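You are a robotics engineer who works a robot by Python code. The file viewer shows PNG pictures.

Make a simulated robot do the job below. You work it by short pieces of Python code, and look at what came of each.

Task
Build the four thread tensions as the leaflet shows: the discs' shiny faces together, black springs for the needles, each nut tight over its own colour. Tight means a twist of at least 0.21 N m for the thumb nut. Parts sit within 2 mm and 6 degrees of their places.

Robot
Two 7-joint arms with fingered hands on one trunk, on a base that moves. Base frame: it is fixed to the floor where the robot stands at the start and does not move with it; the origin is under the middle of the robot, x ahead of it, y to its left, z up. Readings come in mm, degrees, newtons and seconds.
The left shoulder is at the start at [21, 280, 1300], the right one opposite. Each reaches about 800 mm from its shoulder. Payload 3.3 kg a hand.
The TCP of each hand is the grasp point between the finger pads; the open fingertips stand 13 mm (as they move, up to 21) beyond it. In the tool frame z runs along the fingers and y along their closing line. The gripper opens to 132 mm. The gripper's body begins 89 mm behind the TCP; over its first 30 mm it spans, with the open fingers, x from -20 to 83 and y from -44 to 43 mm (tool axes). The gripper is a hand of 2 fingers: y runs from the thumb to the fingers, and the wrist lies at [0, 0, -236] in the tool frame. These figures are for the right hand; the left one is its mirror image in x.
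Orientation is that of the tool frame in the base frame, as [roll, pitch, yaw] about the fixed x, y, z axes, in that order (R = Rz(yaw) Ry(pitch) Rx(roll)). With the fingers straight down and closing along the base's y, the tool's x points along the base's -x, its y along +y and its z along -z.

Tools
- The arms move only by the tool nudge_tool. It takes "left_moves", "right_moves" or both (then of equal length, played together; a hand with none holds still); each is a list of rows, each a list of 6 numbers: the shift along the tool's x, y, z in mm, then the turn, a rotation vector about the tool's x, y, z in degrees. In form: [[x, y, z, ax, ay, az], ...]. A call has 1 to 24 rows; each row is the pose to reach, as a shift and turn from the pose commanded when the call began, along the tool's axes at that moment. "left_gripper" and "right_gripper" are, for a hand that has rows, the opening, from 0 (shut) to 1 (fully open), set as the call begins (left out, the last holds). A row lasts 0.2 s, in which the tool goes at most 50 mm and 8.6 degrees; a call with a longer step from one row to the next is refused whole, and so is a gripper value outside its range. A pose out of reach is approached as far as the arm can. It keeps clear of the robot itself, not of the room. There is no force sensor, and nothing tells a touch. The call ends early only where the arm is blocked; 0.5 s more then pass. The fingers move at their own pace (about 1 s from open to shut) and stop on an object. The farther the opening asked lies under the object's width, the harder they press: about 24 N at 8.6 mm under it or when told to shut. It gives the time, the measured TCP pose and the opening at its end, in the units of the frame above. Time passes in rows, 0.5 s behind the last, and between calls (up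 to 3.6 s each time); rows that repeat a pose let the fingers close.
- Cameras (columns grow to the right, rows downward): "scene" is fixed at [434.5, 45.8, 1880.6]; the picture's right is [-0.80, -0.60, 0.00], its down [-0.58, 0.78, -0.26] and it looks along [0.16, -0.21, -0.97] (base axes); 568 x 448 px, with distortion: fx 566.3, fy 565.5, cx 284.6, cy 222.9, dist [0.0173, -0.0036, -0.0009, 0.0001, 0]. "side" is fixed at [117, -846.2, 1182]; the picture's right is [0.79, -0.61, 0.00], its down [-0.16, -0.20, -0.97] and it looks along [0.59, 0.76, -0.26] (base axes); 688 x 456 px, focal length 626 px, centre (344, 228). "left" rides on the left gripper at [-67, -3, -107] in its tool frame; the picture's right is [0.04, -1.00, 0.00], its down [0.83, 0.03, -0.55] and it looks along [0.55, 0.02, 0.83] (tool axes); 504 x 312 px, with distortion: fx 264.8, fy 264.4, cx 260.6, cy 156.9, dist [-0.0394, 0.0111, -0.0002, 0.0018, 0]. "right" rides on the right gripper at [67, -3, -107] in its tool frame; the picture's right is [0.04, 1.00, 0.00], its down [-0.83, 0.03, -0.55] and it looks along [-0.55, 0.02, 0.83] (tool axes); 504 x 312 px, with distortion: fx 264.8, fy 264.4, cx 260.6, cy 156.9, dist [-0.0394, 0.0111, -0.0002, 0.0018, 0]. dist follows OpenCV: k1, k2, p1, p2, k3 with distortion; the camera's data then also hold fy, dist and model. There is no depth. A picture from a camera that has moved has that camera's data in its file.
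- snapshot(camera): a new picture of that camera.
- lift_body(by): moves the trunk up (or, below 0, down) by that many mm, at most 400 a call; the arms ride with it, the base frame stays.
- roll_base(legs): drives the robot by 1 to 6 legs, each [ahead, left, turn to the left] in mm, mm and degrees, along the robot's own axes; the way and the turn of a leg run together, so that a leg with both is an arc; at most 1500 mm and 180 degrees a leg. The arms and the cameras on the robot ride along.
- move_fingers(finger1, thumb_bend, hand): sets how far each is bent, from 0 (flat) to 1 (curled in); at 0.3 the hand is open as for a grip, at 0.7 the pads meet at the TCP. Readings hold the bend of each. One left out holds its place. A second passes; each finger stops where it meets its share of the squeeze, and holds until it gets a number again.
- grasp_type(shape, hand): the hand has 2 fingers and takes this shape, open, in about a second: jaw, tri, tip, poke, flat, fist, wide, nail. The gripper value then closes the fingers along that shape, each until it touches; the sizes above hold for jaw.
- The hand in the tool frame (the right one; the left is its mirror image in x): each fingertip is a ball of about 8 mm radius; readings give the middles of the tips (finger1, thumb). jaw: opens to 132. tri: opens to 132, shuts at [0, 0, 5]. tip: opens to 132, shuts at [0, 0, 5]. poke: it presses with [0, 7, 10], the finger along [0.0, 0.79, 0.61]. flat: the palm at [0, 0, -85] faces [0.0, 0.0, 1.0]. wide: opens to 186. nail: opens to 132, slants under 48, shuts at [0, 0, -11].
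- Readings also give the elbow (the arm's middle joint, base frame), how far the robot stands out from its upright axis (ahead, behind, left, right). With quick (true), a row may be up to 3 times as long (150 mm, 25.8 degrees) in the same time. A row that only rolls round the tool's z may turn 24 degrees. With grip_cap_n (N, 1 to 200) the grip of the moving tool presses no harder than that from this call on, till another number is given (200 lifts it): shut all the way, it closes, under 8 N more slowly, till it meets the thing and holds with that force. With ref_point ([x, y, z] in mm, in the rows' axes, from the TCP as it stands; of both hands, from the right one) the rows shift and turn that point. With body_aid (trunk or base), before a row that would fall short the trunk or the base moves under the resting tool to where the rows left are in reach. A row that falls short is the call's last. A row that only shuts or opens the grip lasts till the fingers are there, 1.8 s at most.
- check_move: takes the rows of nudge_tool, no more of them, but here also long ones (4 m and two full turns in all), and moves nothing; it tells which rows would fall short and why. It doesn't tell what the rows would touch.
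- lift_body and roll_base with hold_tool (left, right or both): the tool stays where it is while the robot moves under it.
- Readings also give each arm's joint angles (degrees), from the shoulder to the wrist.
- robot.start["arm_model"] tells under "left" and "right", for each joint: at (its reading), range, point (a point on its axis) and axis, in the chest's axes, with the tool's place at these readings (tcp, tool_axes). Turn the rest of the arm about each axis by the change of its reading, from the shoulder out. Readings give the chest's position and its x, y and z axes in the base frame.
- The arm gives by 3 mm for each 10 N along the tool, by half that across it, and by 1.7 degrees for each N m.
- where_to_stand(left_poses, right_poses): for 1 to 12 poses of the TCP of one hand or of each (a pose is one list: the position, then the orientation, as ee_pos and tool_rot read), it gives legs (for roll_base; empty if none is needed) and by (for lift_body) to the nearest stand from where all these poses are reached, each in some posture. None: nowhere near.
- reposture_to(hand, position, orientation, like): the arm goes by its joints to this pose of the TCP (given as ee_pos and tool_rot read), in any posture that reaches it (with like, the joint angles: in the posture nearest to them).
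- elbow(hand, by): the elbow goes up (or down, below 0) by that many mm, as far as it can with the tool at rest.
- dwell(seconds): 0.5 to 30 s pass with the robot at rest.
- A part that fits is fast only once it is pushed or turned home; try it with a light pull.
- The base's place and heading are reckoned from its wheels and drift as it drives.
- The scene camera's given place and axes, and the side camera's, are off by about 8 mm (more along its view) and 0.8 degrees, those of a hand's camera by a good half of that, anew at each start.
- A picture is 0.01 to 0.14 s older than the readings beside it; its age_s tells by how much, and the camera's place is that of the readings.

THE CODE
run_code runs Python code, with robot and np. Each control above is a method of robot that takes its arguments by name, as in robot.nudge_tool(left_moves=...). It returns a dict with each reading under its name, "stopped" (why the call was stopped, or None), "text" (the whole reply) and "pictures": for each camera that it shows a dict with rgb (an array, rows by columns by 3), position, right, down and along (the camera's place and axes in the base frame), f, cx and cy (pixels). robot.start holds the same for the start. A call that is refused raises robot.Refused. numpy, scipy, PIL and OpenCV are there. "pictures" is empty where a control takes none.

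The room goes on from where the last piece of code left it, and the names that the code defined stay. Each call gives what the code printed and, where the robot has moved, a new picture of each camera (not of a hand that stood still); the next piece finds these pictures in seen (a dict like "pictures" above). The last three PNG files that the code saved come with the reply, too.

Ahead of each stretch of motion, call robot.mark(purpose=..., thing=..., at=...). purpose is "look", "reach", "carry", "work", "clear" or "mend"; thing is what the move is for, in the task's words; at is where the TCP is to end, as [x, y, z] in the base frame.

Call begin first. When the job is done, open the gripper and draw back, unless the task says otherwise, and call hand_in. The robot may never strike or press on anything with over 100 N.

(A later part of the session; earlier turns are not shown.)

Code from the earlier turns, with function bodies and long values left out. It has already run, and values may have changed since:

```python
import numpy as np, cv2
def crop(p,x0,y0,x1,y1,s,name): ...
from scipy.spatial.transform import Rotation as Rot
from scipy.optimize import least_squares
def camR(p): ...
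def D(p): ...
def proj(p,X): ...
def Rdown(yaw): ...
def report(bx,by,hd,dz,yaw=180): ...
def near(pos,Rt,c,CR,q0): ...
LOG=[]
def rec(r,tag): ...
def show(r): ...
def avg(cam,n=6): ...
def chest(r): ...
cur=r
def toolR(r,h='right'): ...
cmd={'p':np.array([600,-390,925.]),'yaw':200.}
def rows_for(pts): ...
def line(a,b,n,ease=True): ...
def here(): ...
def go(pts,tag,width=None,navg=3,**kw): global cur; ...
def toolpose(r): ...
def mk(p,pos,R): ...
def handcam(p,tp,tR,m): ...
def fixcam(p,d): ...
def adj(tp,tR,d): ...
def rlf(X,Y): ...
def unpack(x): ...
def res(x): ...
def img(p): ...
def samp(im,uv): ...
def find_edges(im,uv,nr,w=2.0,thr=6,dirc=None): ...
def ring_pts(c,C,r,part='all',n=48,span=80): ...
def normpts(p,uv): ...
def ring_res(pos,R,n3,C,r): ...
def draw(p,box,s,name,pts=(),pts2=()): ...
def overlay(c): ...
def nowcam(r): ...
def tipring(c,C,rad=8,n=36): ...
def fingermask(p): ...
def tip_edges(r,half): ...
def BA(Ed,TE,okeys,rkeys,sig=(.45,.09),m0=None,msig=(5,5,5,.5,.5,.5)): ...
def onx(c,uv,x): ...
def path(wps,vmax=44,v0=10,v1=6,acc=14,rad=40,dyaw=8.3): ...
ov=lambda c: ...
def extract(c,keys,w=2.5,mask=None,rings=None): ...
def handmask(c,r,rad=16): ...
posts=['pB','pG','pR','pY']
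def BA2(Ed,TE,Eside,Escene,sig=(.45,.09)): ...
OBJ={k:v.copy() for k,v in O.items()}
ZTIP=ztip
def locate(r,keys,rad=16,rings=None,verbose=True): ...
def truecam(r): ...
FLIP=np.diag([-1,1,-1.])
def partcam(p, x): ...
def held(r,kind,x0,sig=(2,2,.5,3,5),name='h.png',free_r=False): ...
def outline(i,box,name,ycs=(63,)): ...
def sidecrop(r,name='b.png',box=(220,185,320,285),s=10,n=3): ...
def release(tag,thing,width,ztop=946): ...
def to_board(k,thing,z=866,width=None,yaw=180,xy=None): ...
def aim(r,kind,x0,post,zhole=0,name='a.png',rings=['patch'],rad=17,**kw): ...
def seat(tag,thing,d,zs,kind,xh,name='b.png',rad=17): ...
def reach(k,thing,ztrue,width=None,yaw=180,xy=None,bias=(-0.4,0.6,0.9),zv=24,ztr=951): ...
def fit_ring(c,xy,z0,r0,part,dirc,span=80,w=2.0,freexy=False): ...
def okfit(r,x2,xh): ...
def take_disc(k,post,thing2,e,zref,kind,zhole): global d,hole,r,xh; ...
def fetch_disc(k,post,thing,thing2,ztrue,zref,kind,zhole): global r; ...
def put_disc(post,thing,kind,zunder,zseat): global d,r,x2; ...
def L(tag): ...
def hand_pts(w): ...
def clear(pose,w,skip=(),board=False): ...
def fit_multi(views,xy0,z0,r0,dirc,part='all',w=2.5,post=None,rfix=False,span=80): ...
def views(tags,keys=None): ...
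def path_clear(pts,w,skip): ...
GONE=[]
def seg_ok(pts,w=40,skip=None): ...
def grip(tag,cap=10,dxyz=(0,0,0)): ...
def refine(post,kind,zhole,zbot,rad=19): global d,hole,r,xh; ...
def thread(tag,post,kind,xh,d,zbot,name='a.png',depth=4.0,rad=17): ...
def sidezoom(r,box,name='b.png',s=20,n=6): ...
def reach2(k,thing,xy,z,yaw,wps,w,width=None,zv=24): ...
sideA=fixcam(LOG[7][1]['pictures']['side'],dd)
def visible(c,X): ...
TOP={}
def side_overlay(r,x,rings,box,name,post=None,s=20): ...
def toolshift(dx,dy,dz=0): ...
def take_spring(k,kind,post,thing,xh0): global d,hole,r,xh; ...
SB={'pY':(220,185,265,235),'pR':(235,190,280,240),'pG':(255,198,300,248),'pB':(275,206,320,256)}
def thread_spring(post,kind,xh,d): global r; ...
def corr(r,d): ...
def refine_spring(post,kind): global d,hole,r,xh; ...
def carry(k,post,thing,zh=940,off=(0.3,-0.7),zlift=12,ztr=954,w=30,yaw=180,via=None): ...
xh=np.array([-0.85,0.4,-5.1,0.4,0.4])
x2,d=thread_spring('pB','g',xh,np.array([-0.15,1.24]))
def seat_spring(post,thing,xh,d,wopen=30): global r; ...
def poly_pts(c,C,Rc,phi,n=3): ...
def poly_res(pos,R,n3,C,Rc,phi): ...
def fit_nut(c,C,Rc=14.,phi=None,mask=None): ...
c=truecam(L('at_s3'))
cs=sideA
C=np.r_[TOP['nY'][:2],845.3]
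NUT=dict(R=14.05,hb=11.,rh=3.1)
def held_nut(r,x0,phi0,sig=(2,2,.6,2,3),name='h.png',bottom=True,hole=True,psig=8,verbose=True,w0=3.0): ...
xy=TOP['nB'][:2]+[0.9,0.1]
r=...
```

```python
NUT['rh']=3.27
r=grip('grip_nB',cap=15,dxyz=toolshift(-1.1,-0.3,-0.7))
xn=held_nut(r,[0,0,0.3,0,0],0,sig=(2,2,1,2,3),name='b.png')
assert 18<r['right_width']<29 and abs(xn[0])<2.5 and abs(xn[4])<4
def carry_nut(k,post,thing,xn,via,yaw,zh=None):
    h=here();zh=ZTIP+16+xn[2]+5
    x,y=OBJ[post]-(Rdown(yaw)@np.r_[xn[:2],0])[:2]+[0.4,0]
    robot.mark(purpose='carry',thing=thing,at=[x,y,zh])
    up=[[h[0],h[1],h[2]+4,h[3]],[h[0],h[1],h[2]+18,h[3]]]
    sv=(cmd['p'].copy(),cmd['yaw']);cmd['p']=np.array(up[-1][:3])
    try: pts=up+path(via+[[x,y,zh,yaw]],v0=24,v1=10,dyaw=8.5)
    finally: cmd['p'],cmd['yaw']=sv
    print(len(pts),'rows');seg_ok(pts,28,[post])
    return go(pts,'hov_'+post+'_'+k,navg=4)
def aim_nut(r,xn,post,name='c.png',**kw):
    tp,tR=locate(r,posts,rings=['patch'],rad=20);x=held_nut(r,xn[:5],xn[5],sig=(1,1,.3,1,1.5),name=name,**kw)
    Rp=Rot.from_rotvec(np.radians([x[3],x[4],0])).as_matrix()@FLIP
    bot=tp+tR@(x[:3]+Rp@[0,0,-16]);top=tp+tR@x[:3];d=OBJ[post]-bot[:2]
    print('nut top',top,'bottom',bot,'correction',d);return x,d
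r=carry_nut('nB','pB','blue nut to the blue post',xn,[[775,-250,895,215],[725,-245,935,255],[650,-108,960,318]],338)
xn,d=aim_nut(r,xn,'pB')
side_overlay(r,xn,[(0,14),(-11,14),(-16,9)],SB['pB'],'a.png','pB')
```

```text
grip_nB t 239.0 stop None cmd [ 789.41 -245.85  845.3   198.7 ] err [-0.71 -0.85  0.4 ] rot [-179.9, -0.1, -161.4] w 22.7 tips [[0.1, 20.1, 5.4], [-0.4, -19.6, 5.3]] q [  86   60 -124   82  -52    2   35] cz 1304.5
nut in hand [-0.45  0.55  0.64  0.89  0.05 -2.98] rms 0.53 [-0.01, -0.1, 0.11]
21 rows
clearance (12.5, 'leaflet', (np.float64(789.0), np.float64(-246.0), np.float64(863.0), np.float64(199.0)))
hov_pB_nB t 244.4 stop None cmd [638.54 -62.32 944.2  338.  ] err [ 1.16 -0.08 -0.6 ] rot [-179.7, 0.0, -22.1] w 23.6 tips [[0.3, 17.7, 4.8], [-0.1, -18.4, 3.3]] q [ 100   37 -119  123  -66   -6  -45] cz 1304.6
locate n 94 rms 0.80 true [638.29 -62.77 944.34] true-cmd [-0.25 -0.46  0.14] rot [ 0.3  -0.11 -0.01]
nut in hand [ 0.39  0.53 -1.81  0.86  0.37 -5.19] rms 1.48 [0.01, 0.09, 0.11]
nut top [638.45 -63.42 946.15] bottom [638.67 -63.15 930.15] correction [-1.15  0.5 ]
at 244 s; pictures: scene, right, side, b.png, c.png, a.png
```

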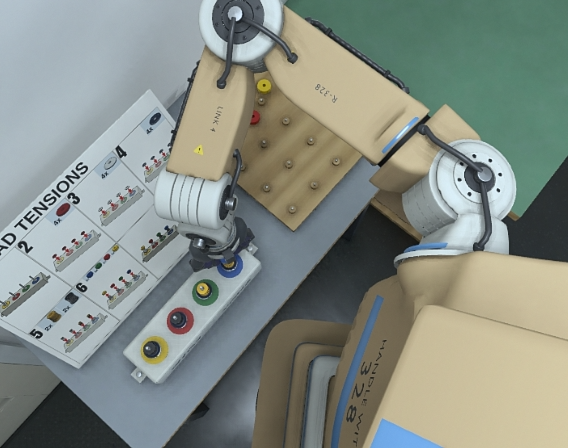

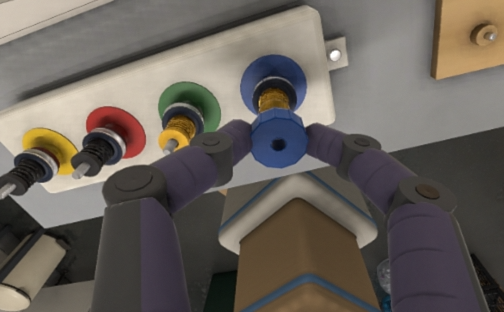

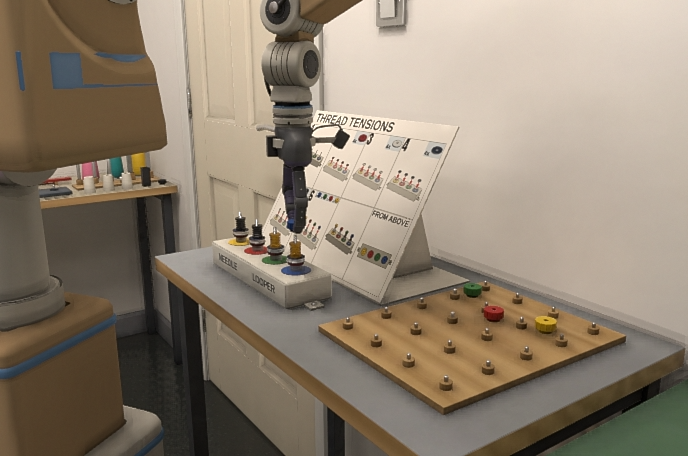

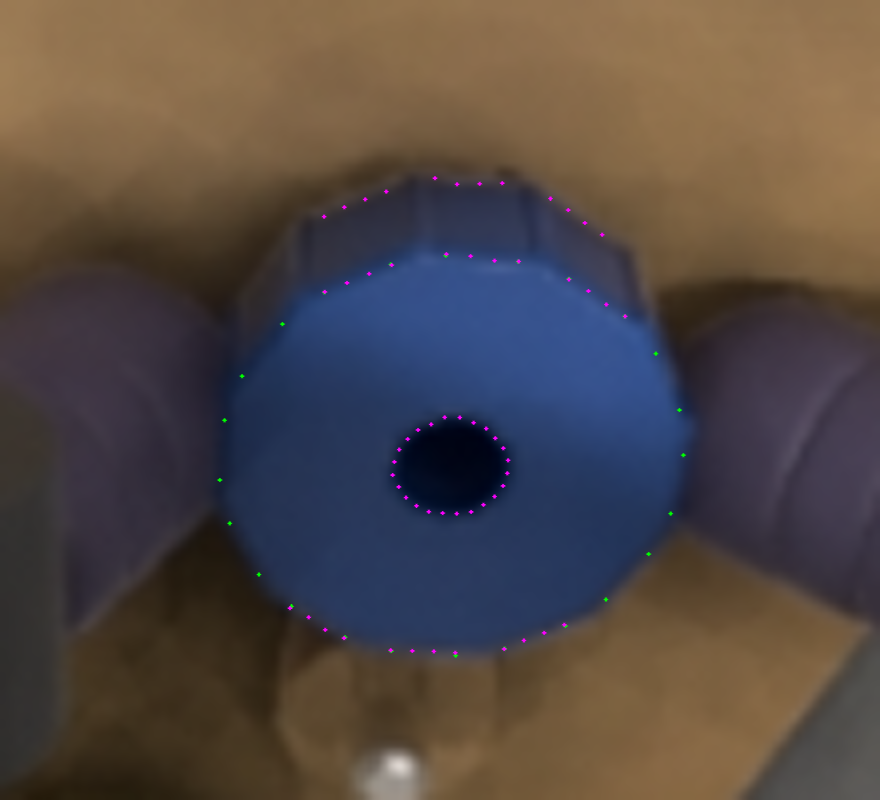

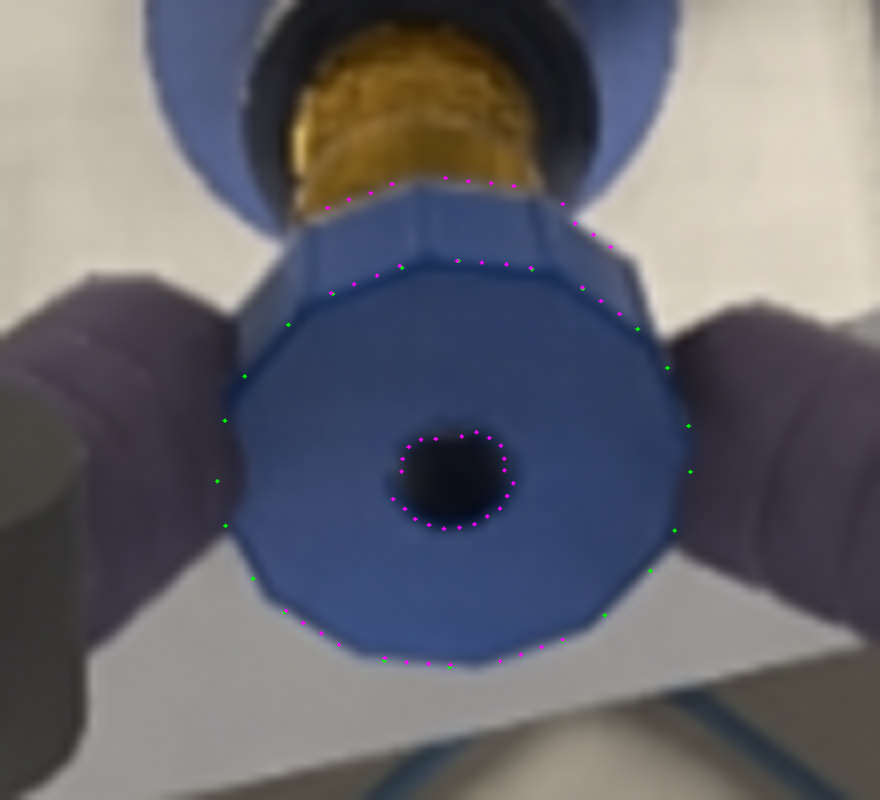

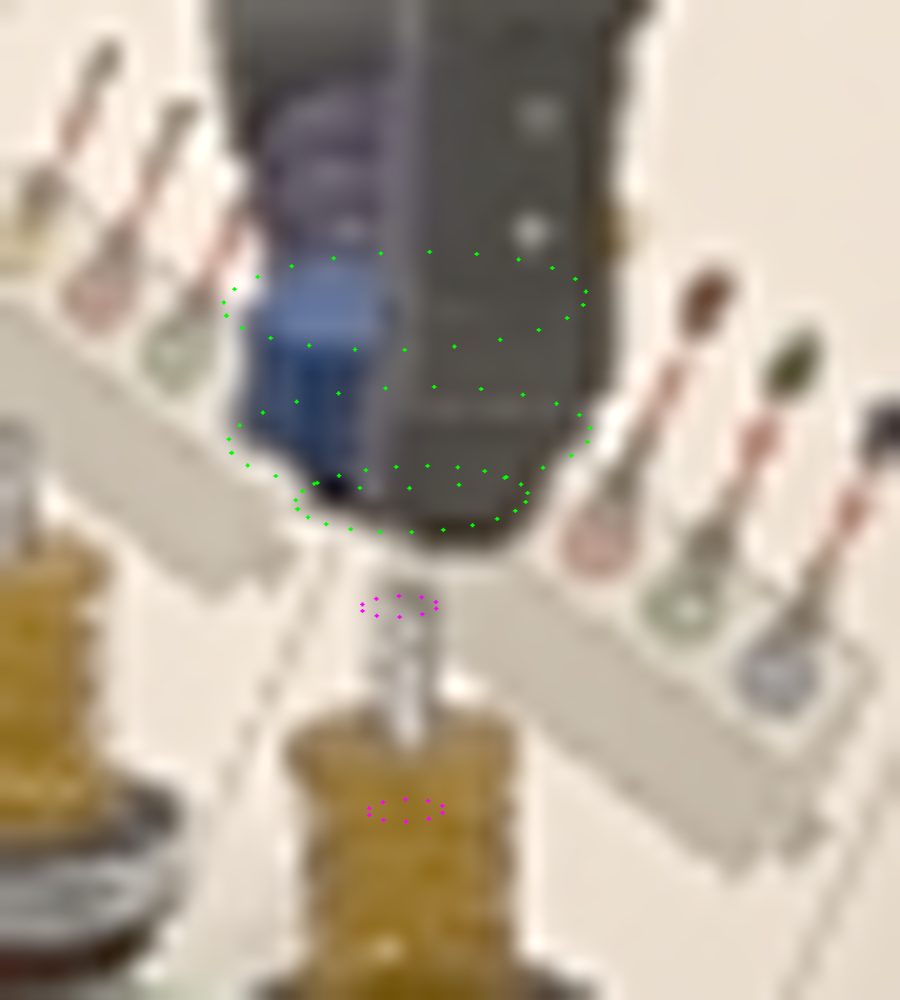

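```python
h=here();xy=h[:2]+corr(r,d)-[0.2,0];zc=ZTIP+16+xn[2];print(zc)
robot.mark(purpose='carry',thing='blue nut onto the blue post tip',at=[*xy,zc-3])
r=go([[*xy,z,h[3]] for z in (zc+3,zc+0.8,zc-1,zc-3)],'on_nB',navg=4)
x2,d=aim_nut(r,xn,'pB')
side_overlay(r,x2,[(0,14),(-11,14),(-16,9)],SB['pB'],'a.png','pB')
```

```text
936.7524451316093
on_nB t 245.6 stop None cmd [637.38 -62.09 933.75 338.  ] err [ 0.72 -0.71 -0.05] rot [-179.8, 0.0, -22.1] w 23.6 tips [[0.3, 17.7, 4.8], [-0.1, -18.4, 3.3]] q [  98   37 -119  122  -66   -8  -46] cz 1304.6
locate n 87 rms 0.58 true [636.93 -62.07 933.87] true-cmd [-0.45  0.01  0.12] rot [ 0.32 -0.07 -0.06]
nut in hand [ 0.49  0.45 -2.01  0.45  0.52 -4.95] rms 1.15 [-0.0, 0.02, 0.1]
nut top [637.21 -62.68 935.89] bottom [637.41 -62.53 919.89] correction [ 0.11 -0.13]
at 246 s; pictures: scene, right, side, c.png, a.png
```

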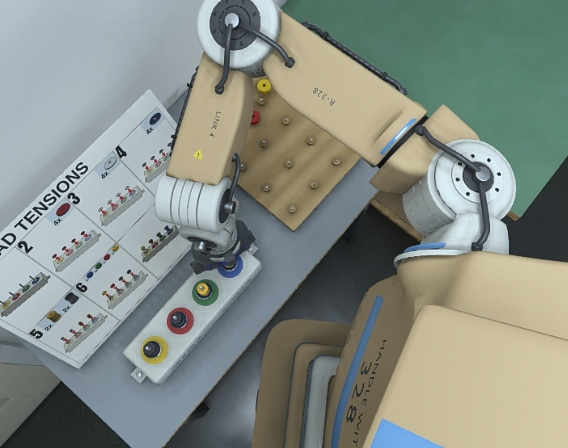

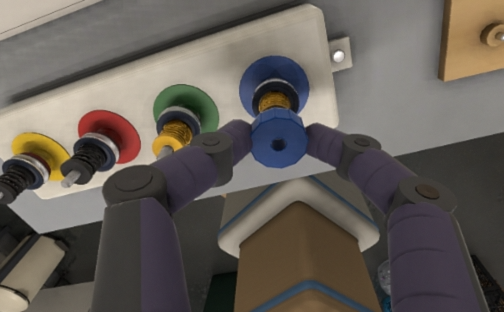

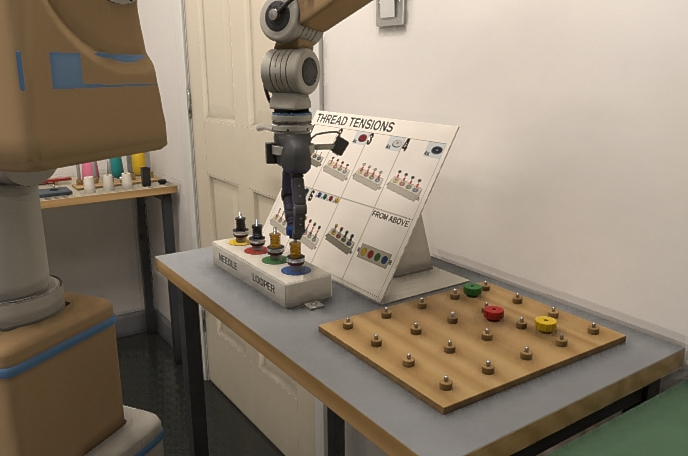

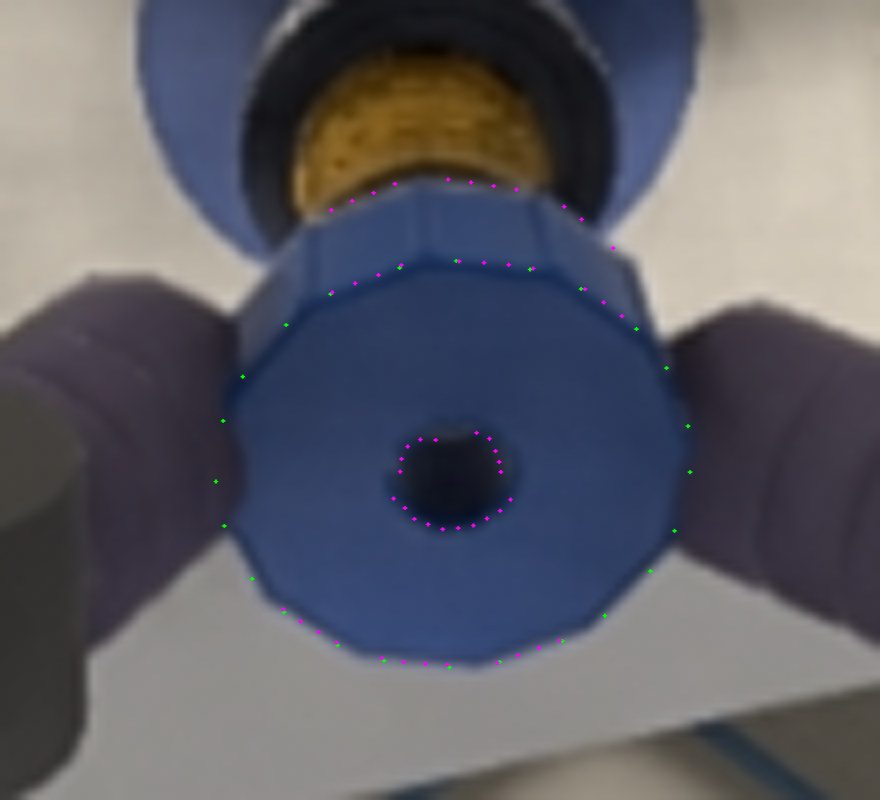

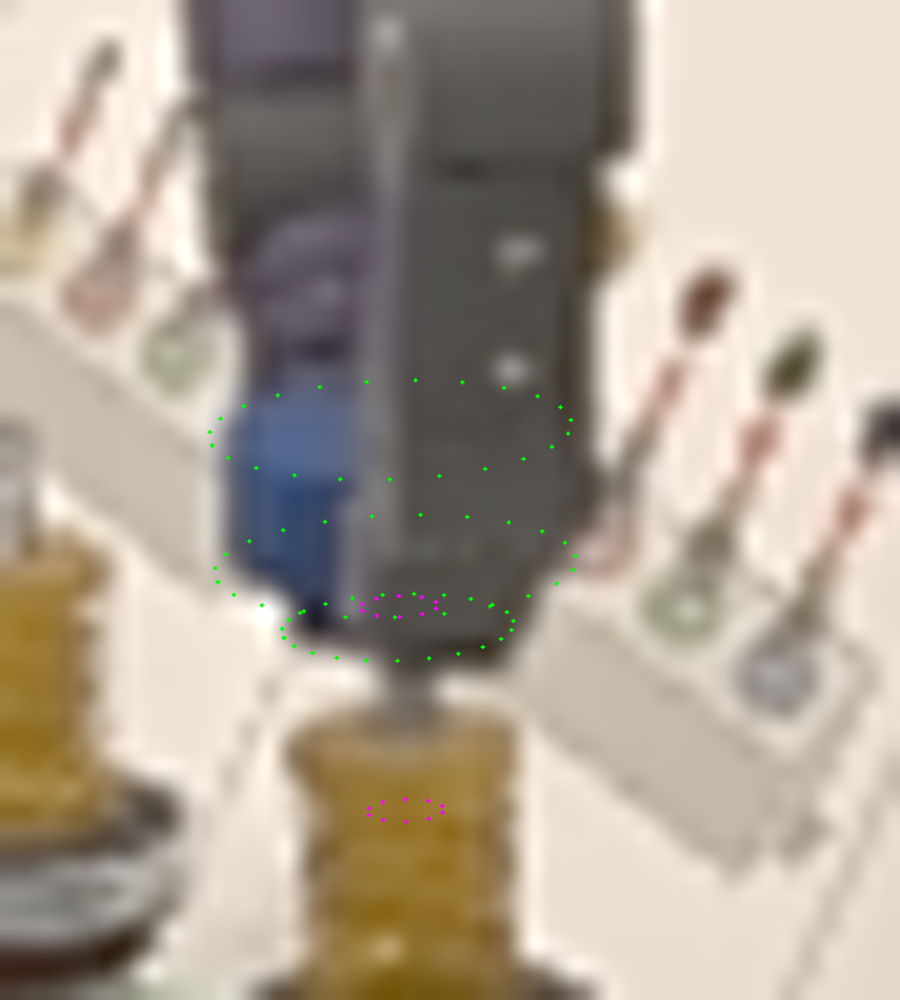

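```python
import inspect
from PIL import Image
p=avg('right',6);Image.fromarray(p['rgb']).resize((1512,936),Image.LANCZOS).save('a.png')
r={'pictures':{}}
sidezoom(r,(220,190,330,280),'b.png',12,8)
p=avg('scene',4);Image.fromarray(p['rgb']).resize((1136,896),Image.LANCZOS).save('c.png')
```

```text
at 246 s; pictures: a.png, b.png, c.png
```

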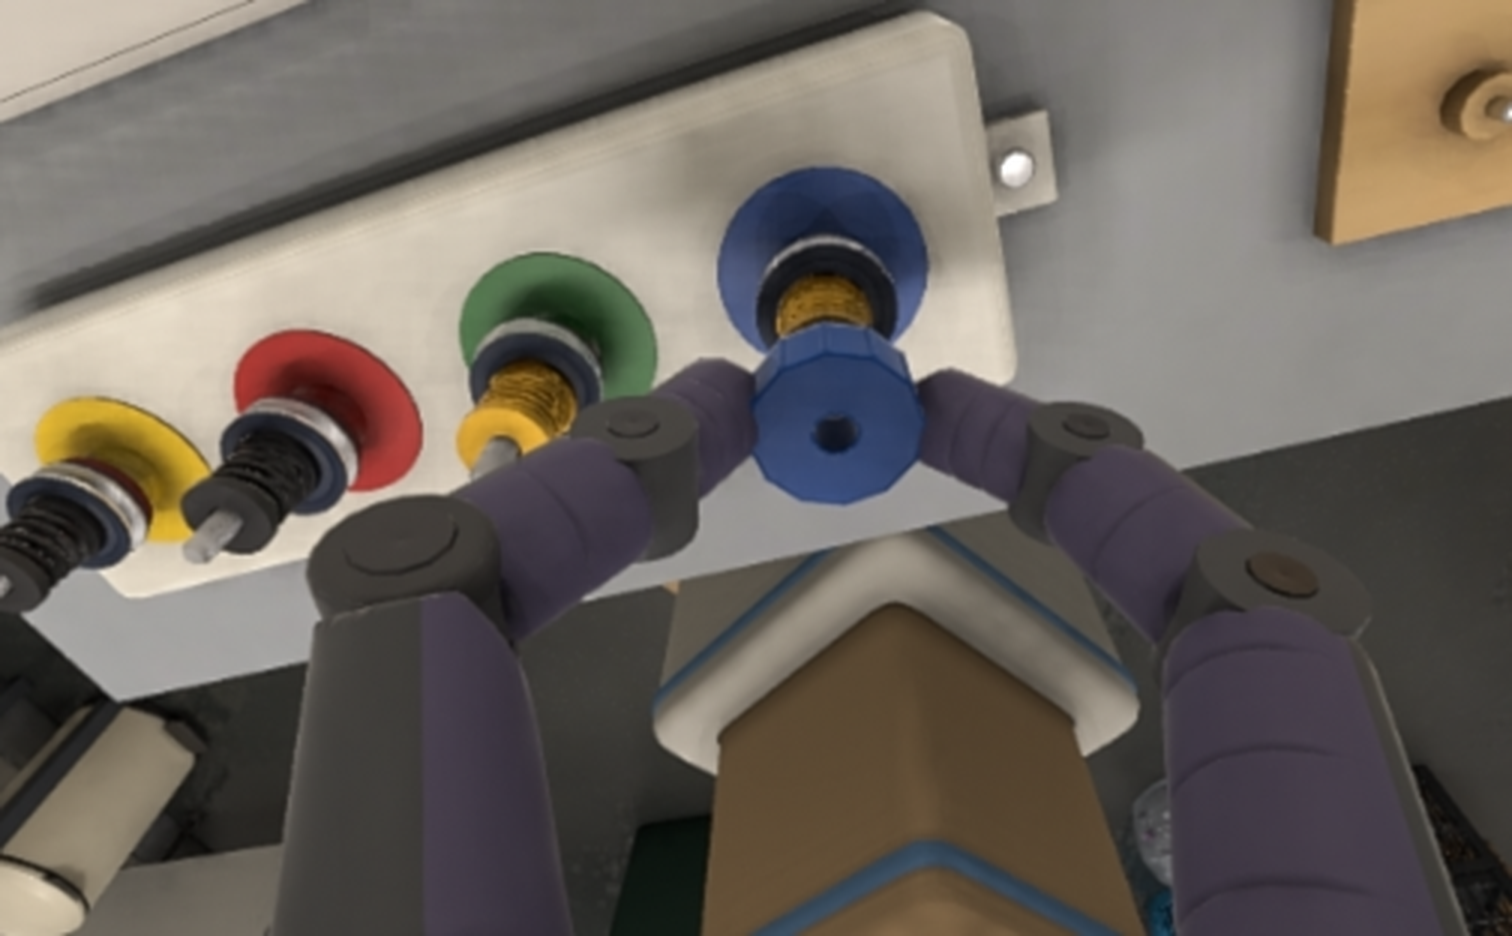

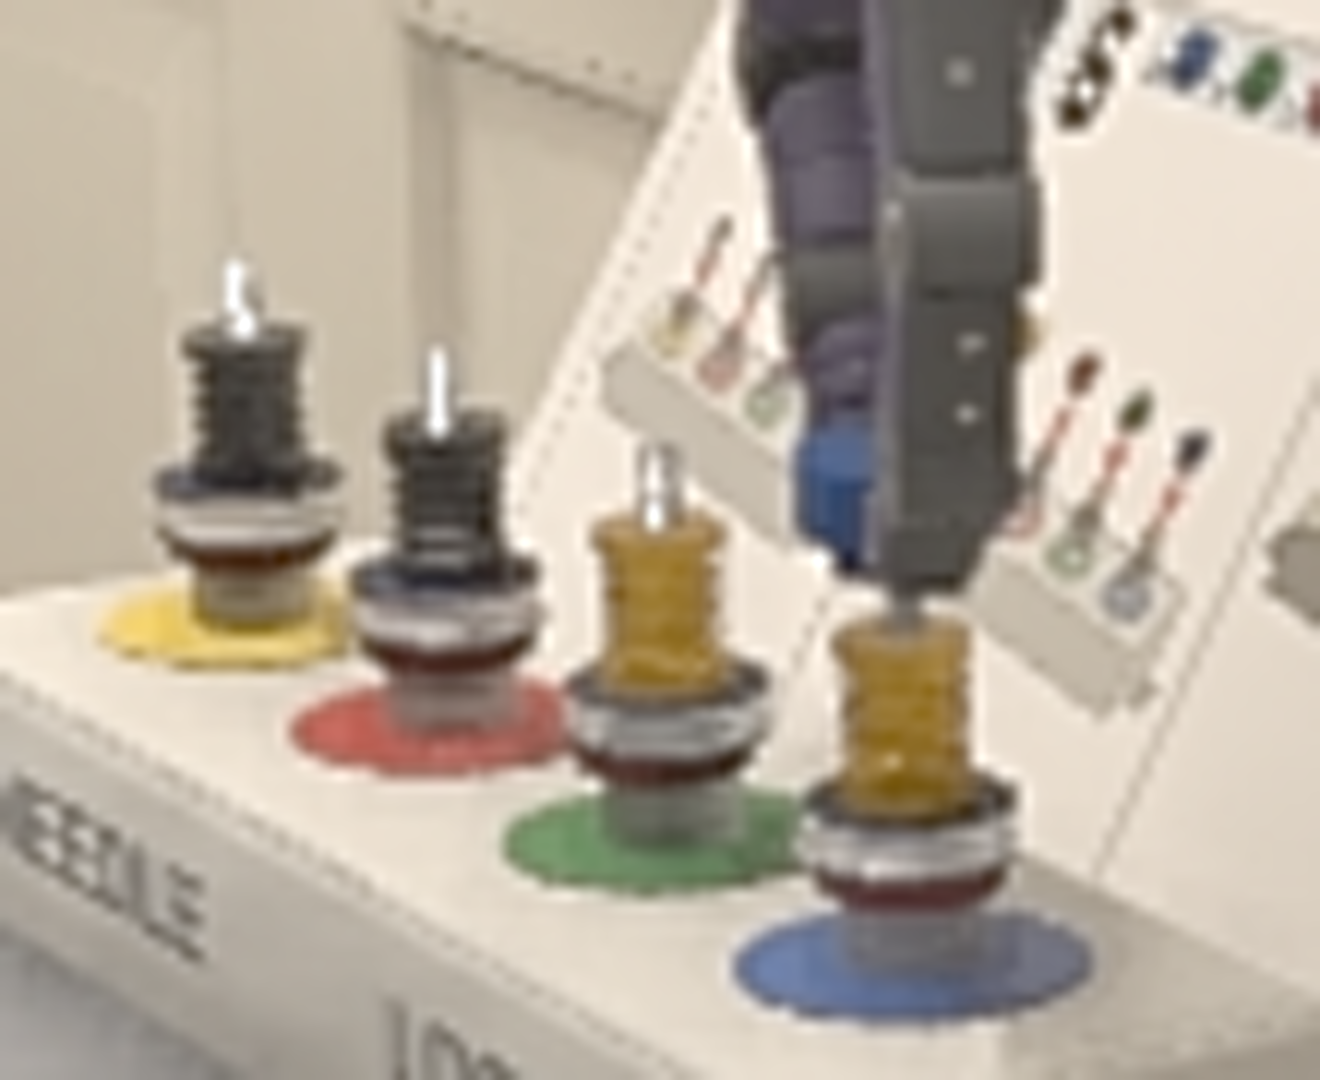

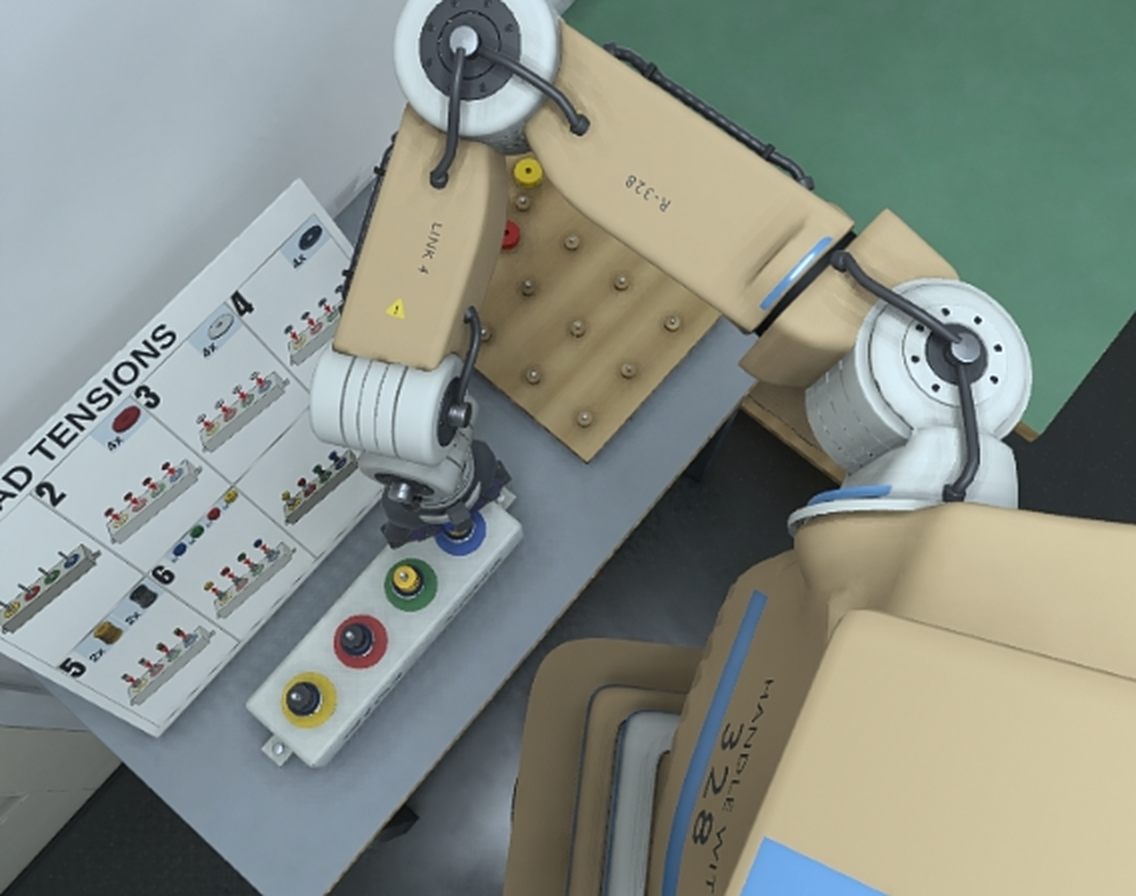

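```python
h=here();t=h.copy();t[2]-=2.5
robot.mark(purpose='carry',thing='blue nut down to the thread of the blue post',at=list(t[:3]))
r=go(line(h,t,3),'nB_low2',navg=5)
x3,d=aim_nut(r,x2,'pB')
side_overlay(r,x3,[(0,14),(-11,14),(-16,9)],SB['pB'],'b.png','pB')
```

```text
nB_low2 t 246.4 stop None cmd [637.38 -62.09 931.25 338.  ] err [ 1.52 -0.31 -0.55] rot [-179.8, 0.0, -22.1] w 23.6 tips [[0.3, 17.7, 4.8], [-0.1, -18.4, 3.3]] q [  98   37 -119  122  -66   -8  -46] cz 1304.6
locate n 87 rms 0.73 true [636.94 -61.66 931.49] true-cmd [-0.45  0.43  0.24] rot [ 0.34 -0.03 -0.05]
nut in hand [ 0.52  0.6  -2.08  0.28  0.45 -4.27] rms 1.19 [-0.03, -0.06, 0.35]
nut top [637.19 -62.42 933.57] bottom [637.35 -62.3  917.57] correction [ 0.17 -0.36]
at 246 s; pictures: scene, side, c.png, b.png
```

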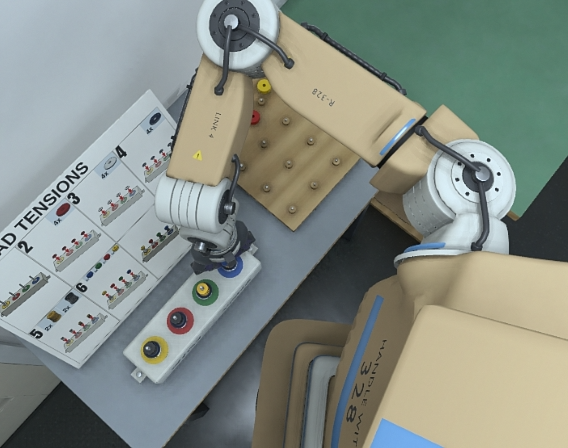

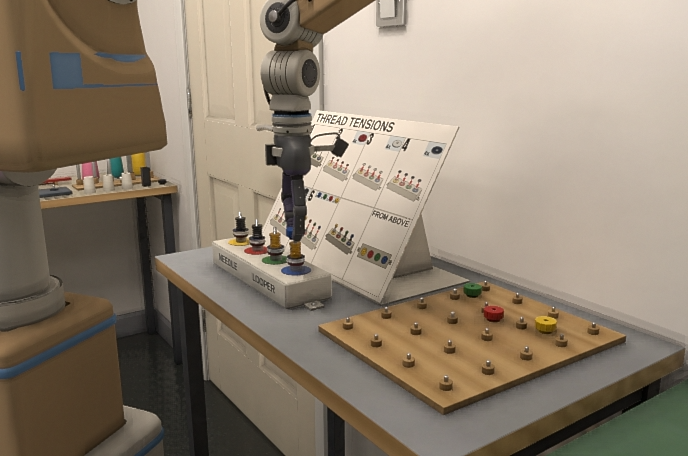

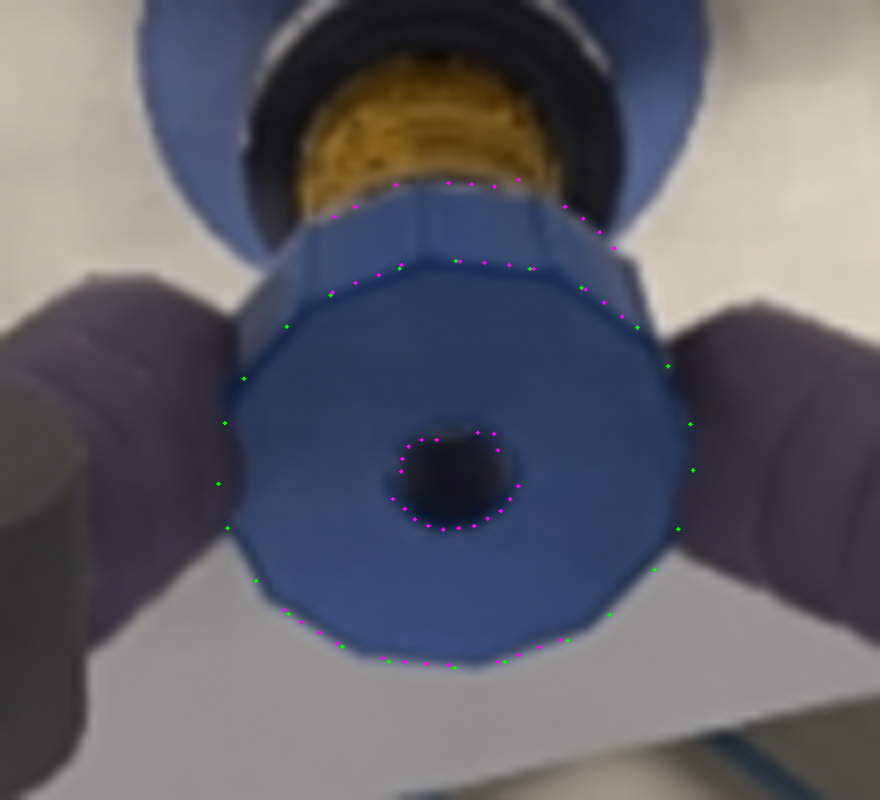

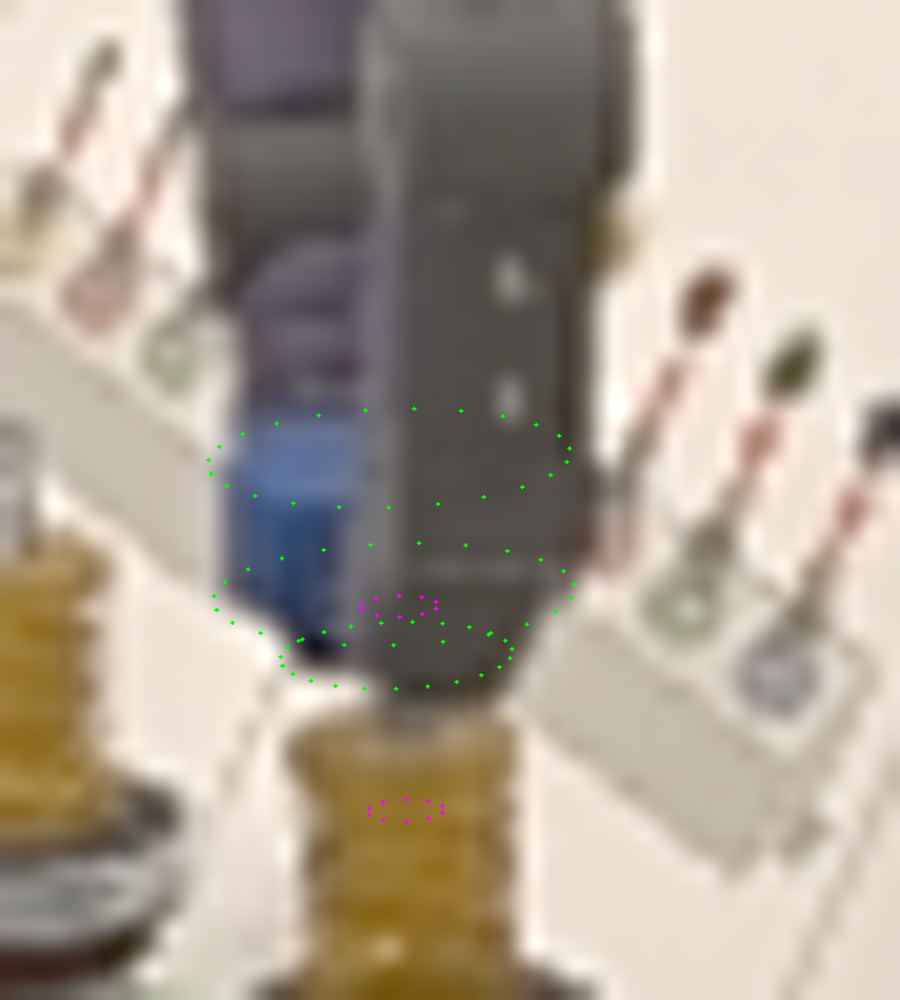

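```python
h=here();t=h.copy();t[2]-=2.5;t[1]-=0.2;t[0]+=0.1
robot.mark(purpose='carry',thing='blue nut down to the thread of the blue post',at=list(t[:3]))
r=go(line(h,t,3),'nB_low3',navg=5)
x4,d=aim_nut(r,x3,'pB')
side_overlay(r,x4,[(0,14),(-11,14),(-16,9)],SB['pB'],'b.png','pB')
```

```text
nB_low3 t 247.4 stop None cmd [637.48 -62.29 928.75 338.  ] err [0.12 0.19 0.45] rot [-179.8, -0.1, -22.1] w 23.8 tips [[-0.1, 18.1, 4.2], [-0.1, -18.4, 3.3]] q [  98   37 -119  122  -65   -8  -46] cz 1304.6
locate n 86 rms 0.68 true [637.1  -62.23 929.02] true-cmd [-0.38  0.06  0.27] rot [ 0.3  -0.11 -0.03]
nut in hand [ 0.8   0.21 -2.85  0.04  1.06 -5.72] rms 1.07 [-0.0, 0.09, 0.22]
nut top [637.76 -62.74 931.86] bottom [638.07 -62.75 915.87] correction [-0.55  0.1 ]
at 247 s; pictures: scene, side, c.png, b.png
```

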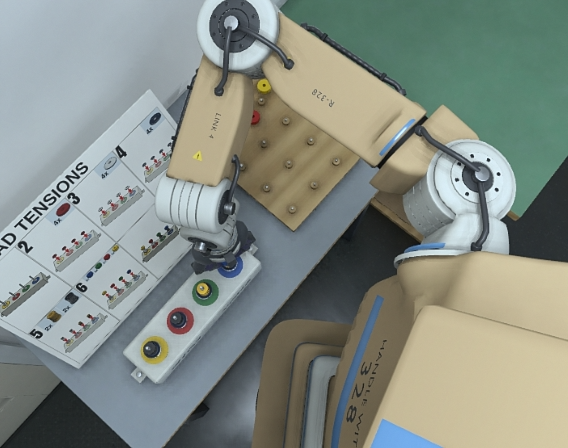

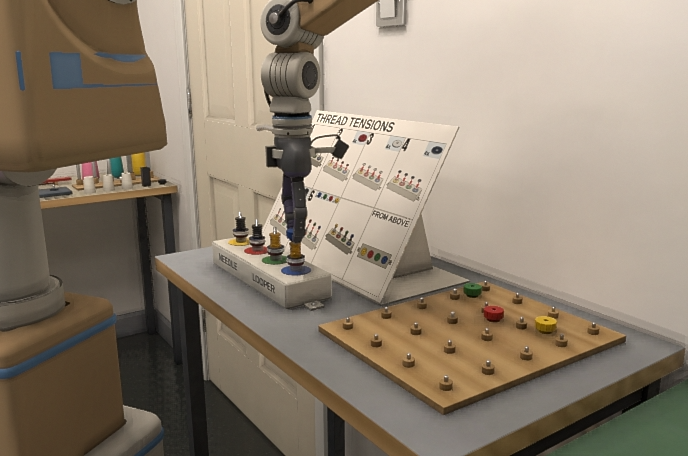

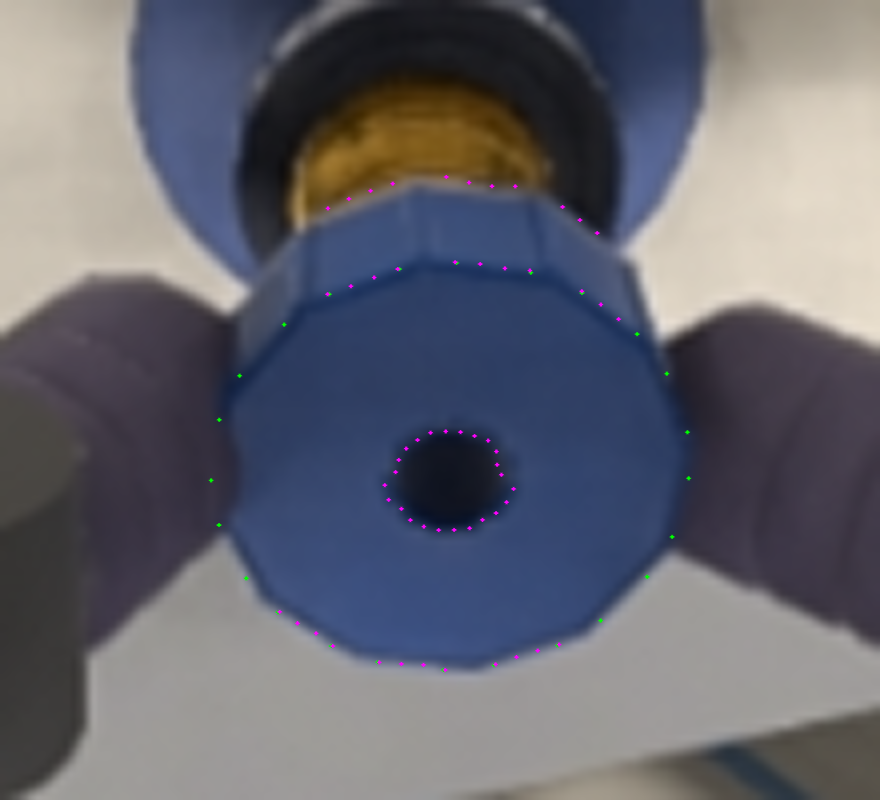

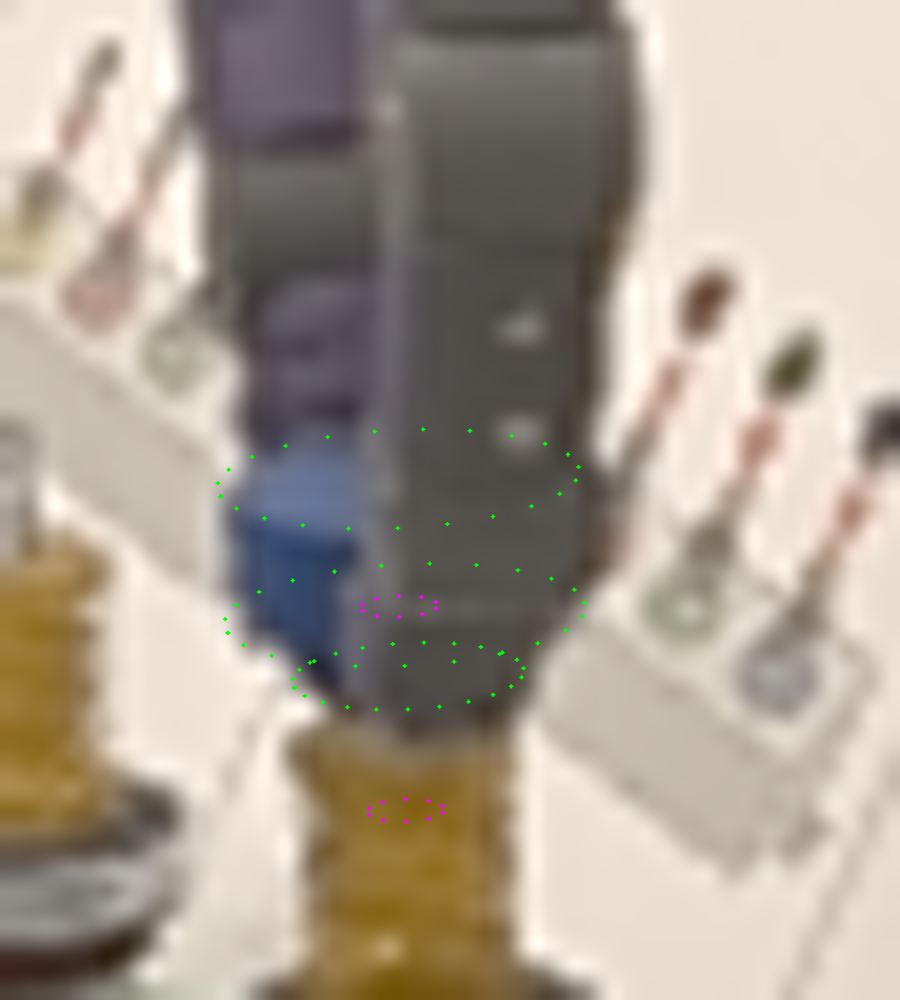

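```python
import cv2
def gray(p): 
    a=p.get('f32',p['rgb'].astype(np.float32));return a
def nutshift(ra,rb,cx=278,cy=141,rad=24):
    a=gray(ra['pictures']['right']);b=gray(rb['pictures']['right'])
    yy,xx=np.mgrid[:a.shape[0],:a.shape[1]]
    M=(np.abs(xx-cx)<20)&(yy>cy-27)&(yy<cy+31)
    from scipy.ndimage import map_coordinates,gaussian_filter
    A=gaussian_filter(a,(0.7,0.7,0));B=gaussian_filter(b,(0.7,0.7,0))
    X=xx[M]-cx;Y=yy[M]-cy
    def f(q):
        th=np.radians(q[2]);s=1+q[3]/100
        Y0=Y/0.85
        u=cx+q[0]+s*(np.cos(th)*X-np.sin(th)*Y0);v=cy+q[1]+0.85*s*(np.sin(th)*X+np.cos(th)*Y0)
        return np.concatenate([map_coordinates(B[...,k],[v,u],order=1)*q[4]-A[...,k][M] for k in range(3)])
    s=least_squares(f,[0.01,0.01,0.01,0.01,1],loss='soft_l1',f_scale=4,x_scale=[1,1,2,2,.05],diff_step=None)
    return s.x
tags=list(LOG.keys()) if isinstance(LOG,dict) else [e[0] if isinstance(e,tuple) else e.get('tag') for e in LOG]
print(tags[-8:])
for a_,b_ in zip(tags[-5:-1],tags[-4:]):
    print(a_,b_,L(b_)['cmd'],nutshift(L(a_),L(b_)),L(b_)['right_width'],L(b_)['right_fingertips'])
print(cur['text'])
```

```text
['seat_kpB', 'rel_kpB', 'at_nB', 'grip_nB', 'hov_pB_nB', 'on_nB', 'nB_low2', 'nB_low3']
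grip_nB hov_pB_nB [638.54 -62.32 944.2  338.  ] [ 0.12  0.12  0.25 -0.07  0.79] 23.6 [[0.3, 17.7, 4.8], [-0.1, -18.4, 3.3]]
hov_pB_nB on_nB [637.38 -62.09 933.75 338.  ] [-0.   -0.02 -0.01 -0.01  1.06] 23.6 [[0.3, 17.7, 4.8], [-0.1, -18.4, 3.3]]
on_nB nB_low2 [637.38 -62.09 931.25 338.  ] [ 0.01 -0.    0.03  0.01  0.98] 23.6 [[0.3, 17.7, 4.8], [-0.1, -18.4, 3.3]]
nB_low2 nB_low3 [637.48 -62.29 928.75 338.  ] [-0.18  0.25  0.    0.16  0.94] 23.8 [[-0.1, 18.1, 4.2], [-0.1, -18.4, 3.3]]
time_s: 247.4
left_ee_pos: [404.1, 384.1, 1126.4]
left_tool_rot: [180.0, 0.0, -150.2]
left_width: 132.1
left_shape: jaw
left_bend: [0.3, 0.3]
left_fingertips: [[0.2, 73.2, 5.9], [-0.9, -75.0, 5.2]]
left_joint angles: [135.2, 34.0, -118.7, 122.8, -69.0, 29.5, -95.0]
left_elbow: [217.6, 479.8, 1476.4]
right_ee_pos: [637.6, -62.1, 929.2]
right_tool_rot: [-179.8, -0.1, -22.1]
right_width: 23.8
right_shape: jaw
right_bend: [0.64, 0.63]
right_fingertips: [[-0.1, 18.1, 4.2], [-0.1, -18.4, 3.3]]
right_joint angles: [97.6, 36.7, -119.4, 121.6, -65.3, -8.1, -46.4]
right_elbow: [689.8, -235.7, 1320.4]
right joints allow a turn about the tool's z of: [220.0, -130.0]
trunk travel left (down, up): [-586.0, 175.0]
robot x, y, heading: [242.6, 7.3, 29.8]
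stands out: [418.0, 287.0, 493.0, 505.0]
chest position: [248.9, 9.8, 1304.6]
chest axes: [[0.8678, 0.4969, -0.0095], [-0.4969, 0.8678, -0.0001], [0.0082, 0.0048, 1.0]]
at 247 s; pictures: none, as the robot has not moved
```

```python
h=here();t=h.copy();t[2]-=1.5
robot.mark(purpose='work',thing='press the blue nut lightly onto its thread',at=list(t[:3]))
r=go(line(h,t,2),'nB_low4',navg=5)
tp,tR=locate(r,posts,rings=['patch'],rad=20)
print(nutshift(L('nB_low2'),r))
sidezoom(r,SB['pB'],'b.png',20,8)
```

```text
nB_low4 t 247.8 stop None cmd [637.48 -62.29 927.25 338.  ] err [0.12 0.39 1.65] rot [-179.8, -0.1, -22.1] w 23.8 tips [[-0.1, 18.1, 4.2], [-0.1, -18.4, 3.3]] q [  98   37 -119  122  -65   -8  -46] cz 1304.6
locate n 86 rms 0.67 true [637.04 -62.12 928.64] true-cmd [-0.44  0.16  1.38] rot [ 0.33 -0.11 -0.04]
[-0.03  0.41 -0.    0.16  1.  ]
at 248 s; pictures: scene, side, b.png
```

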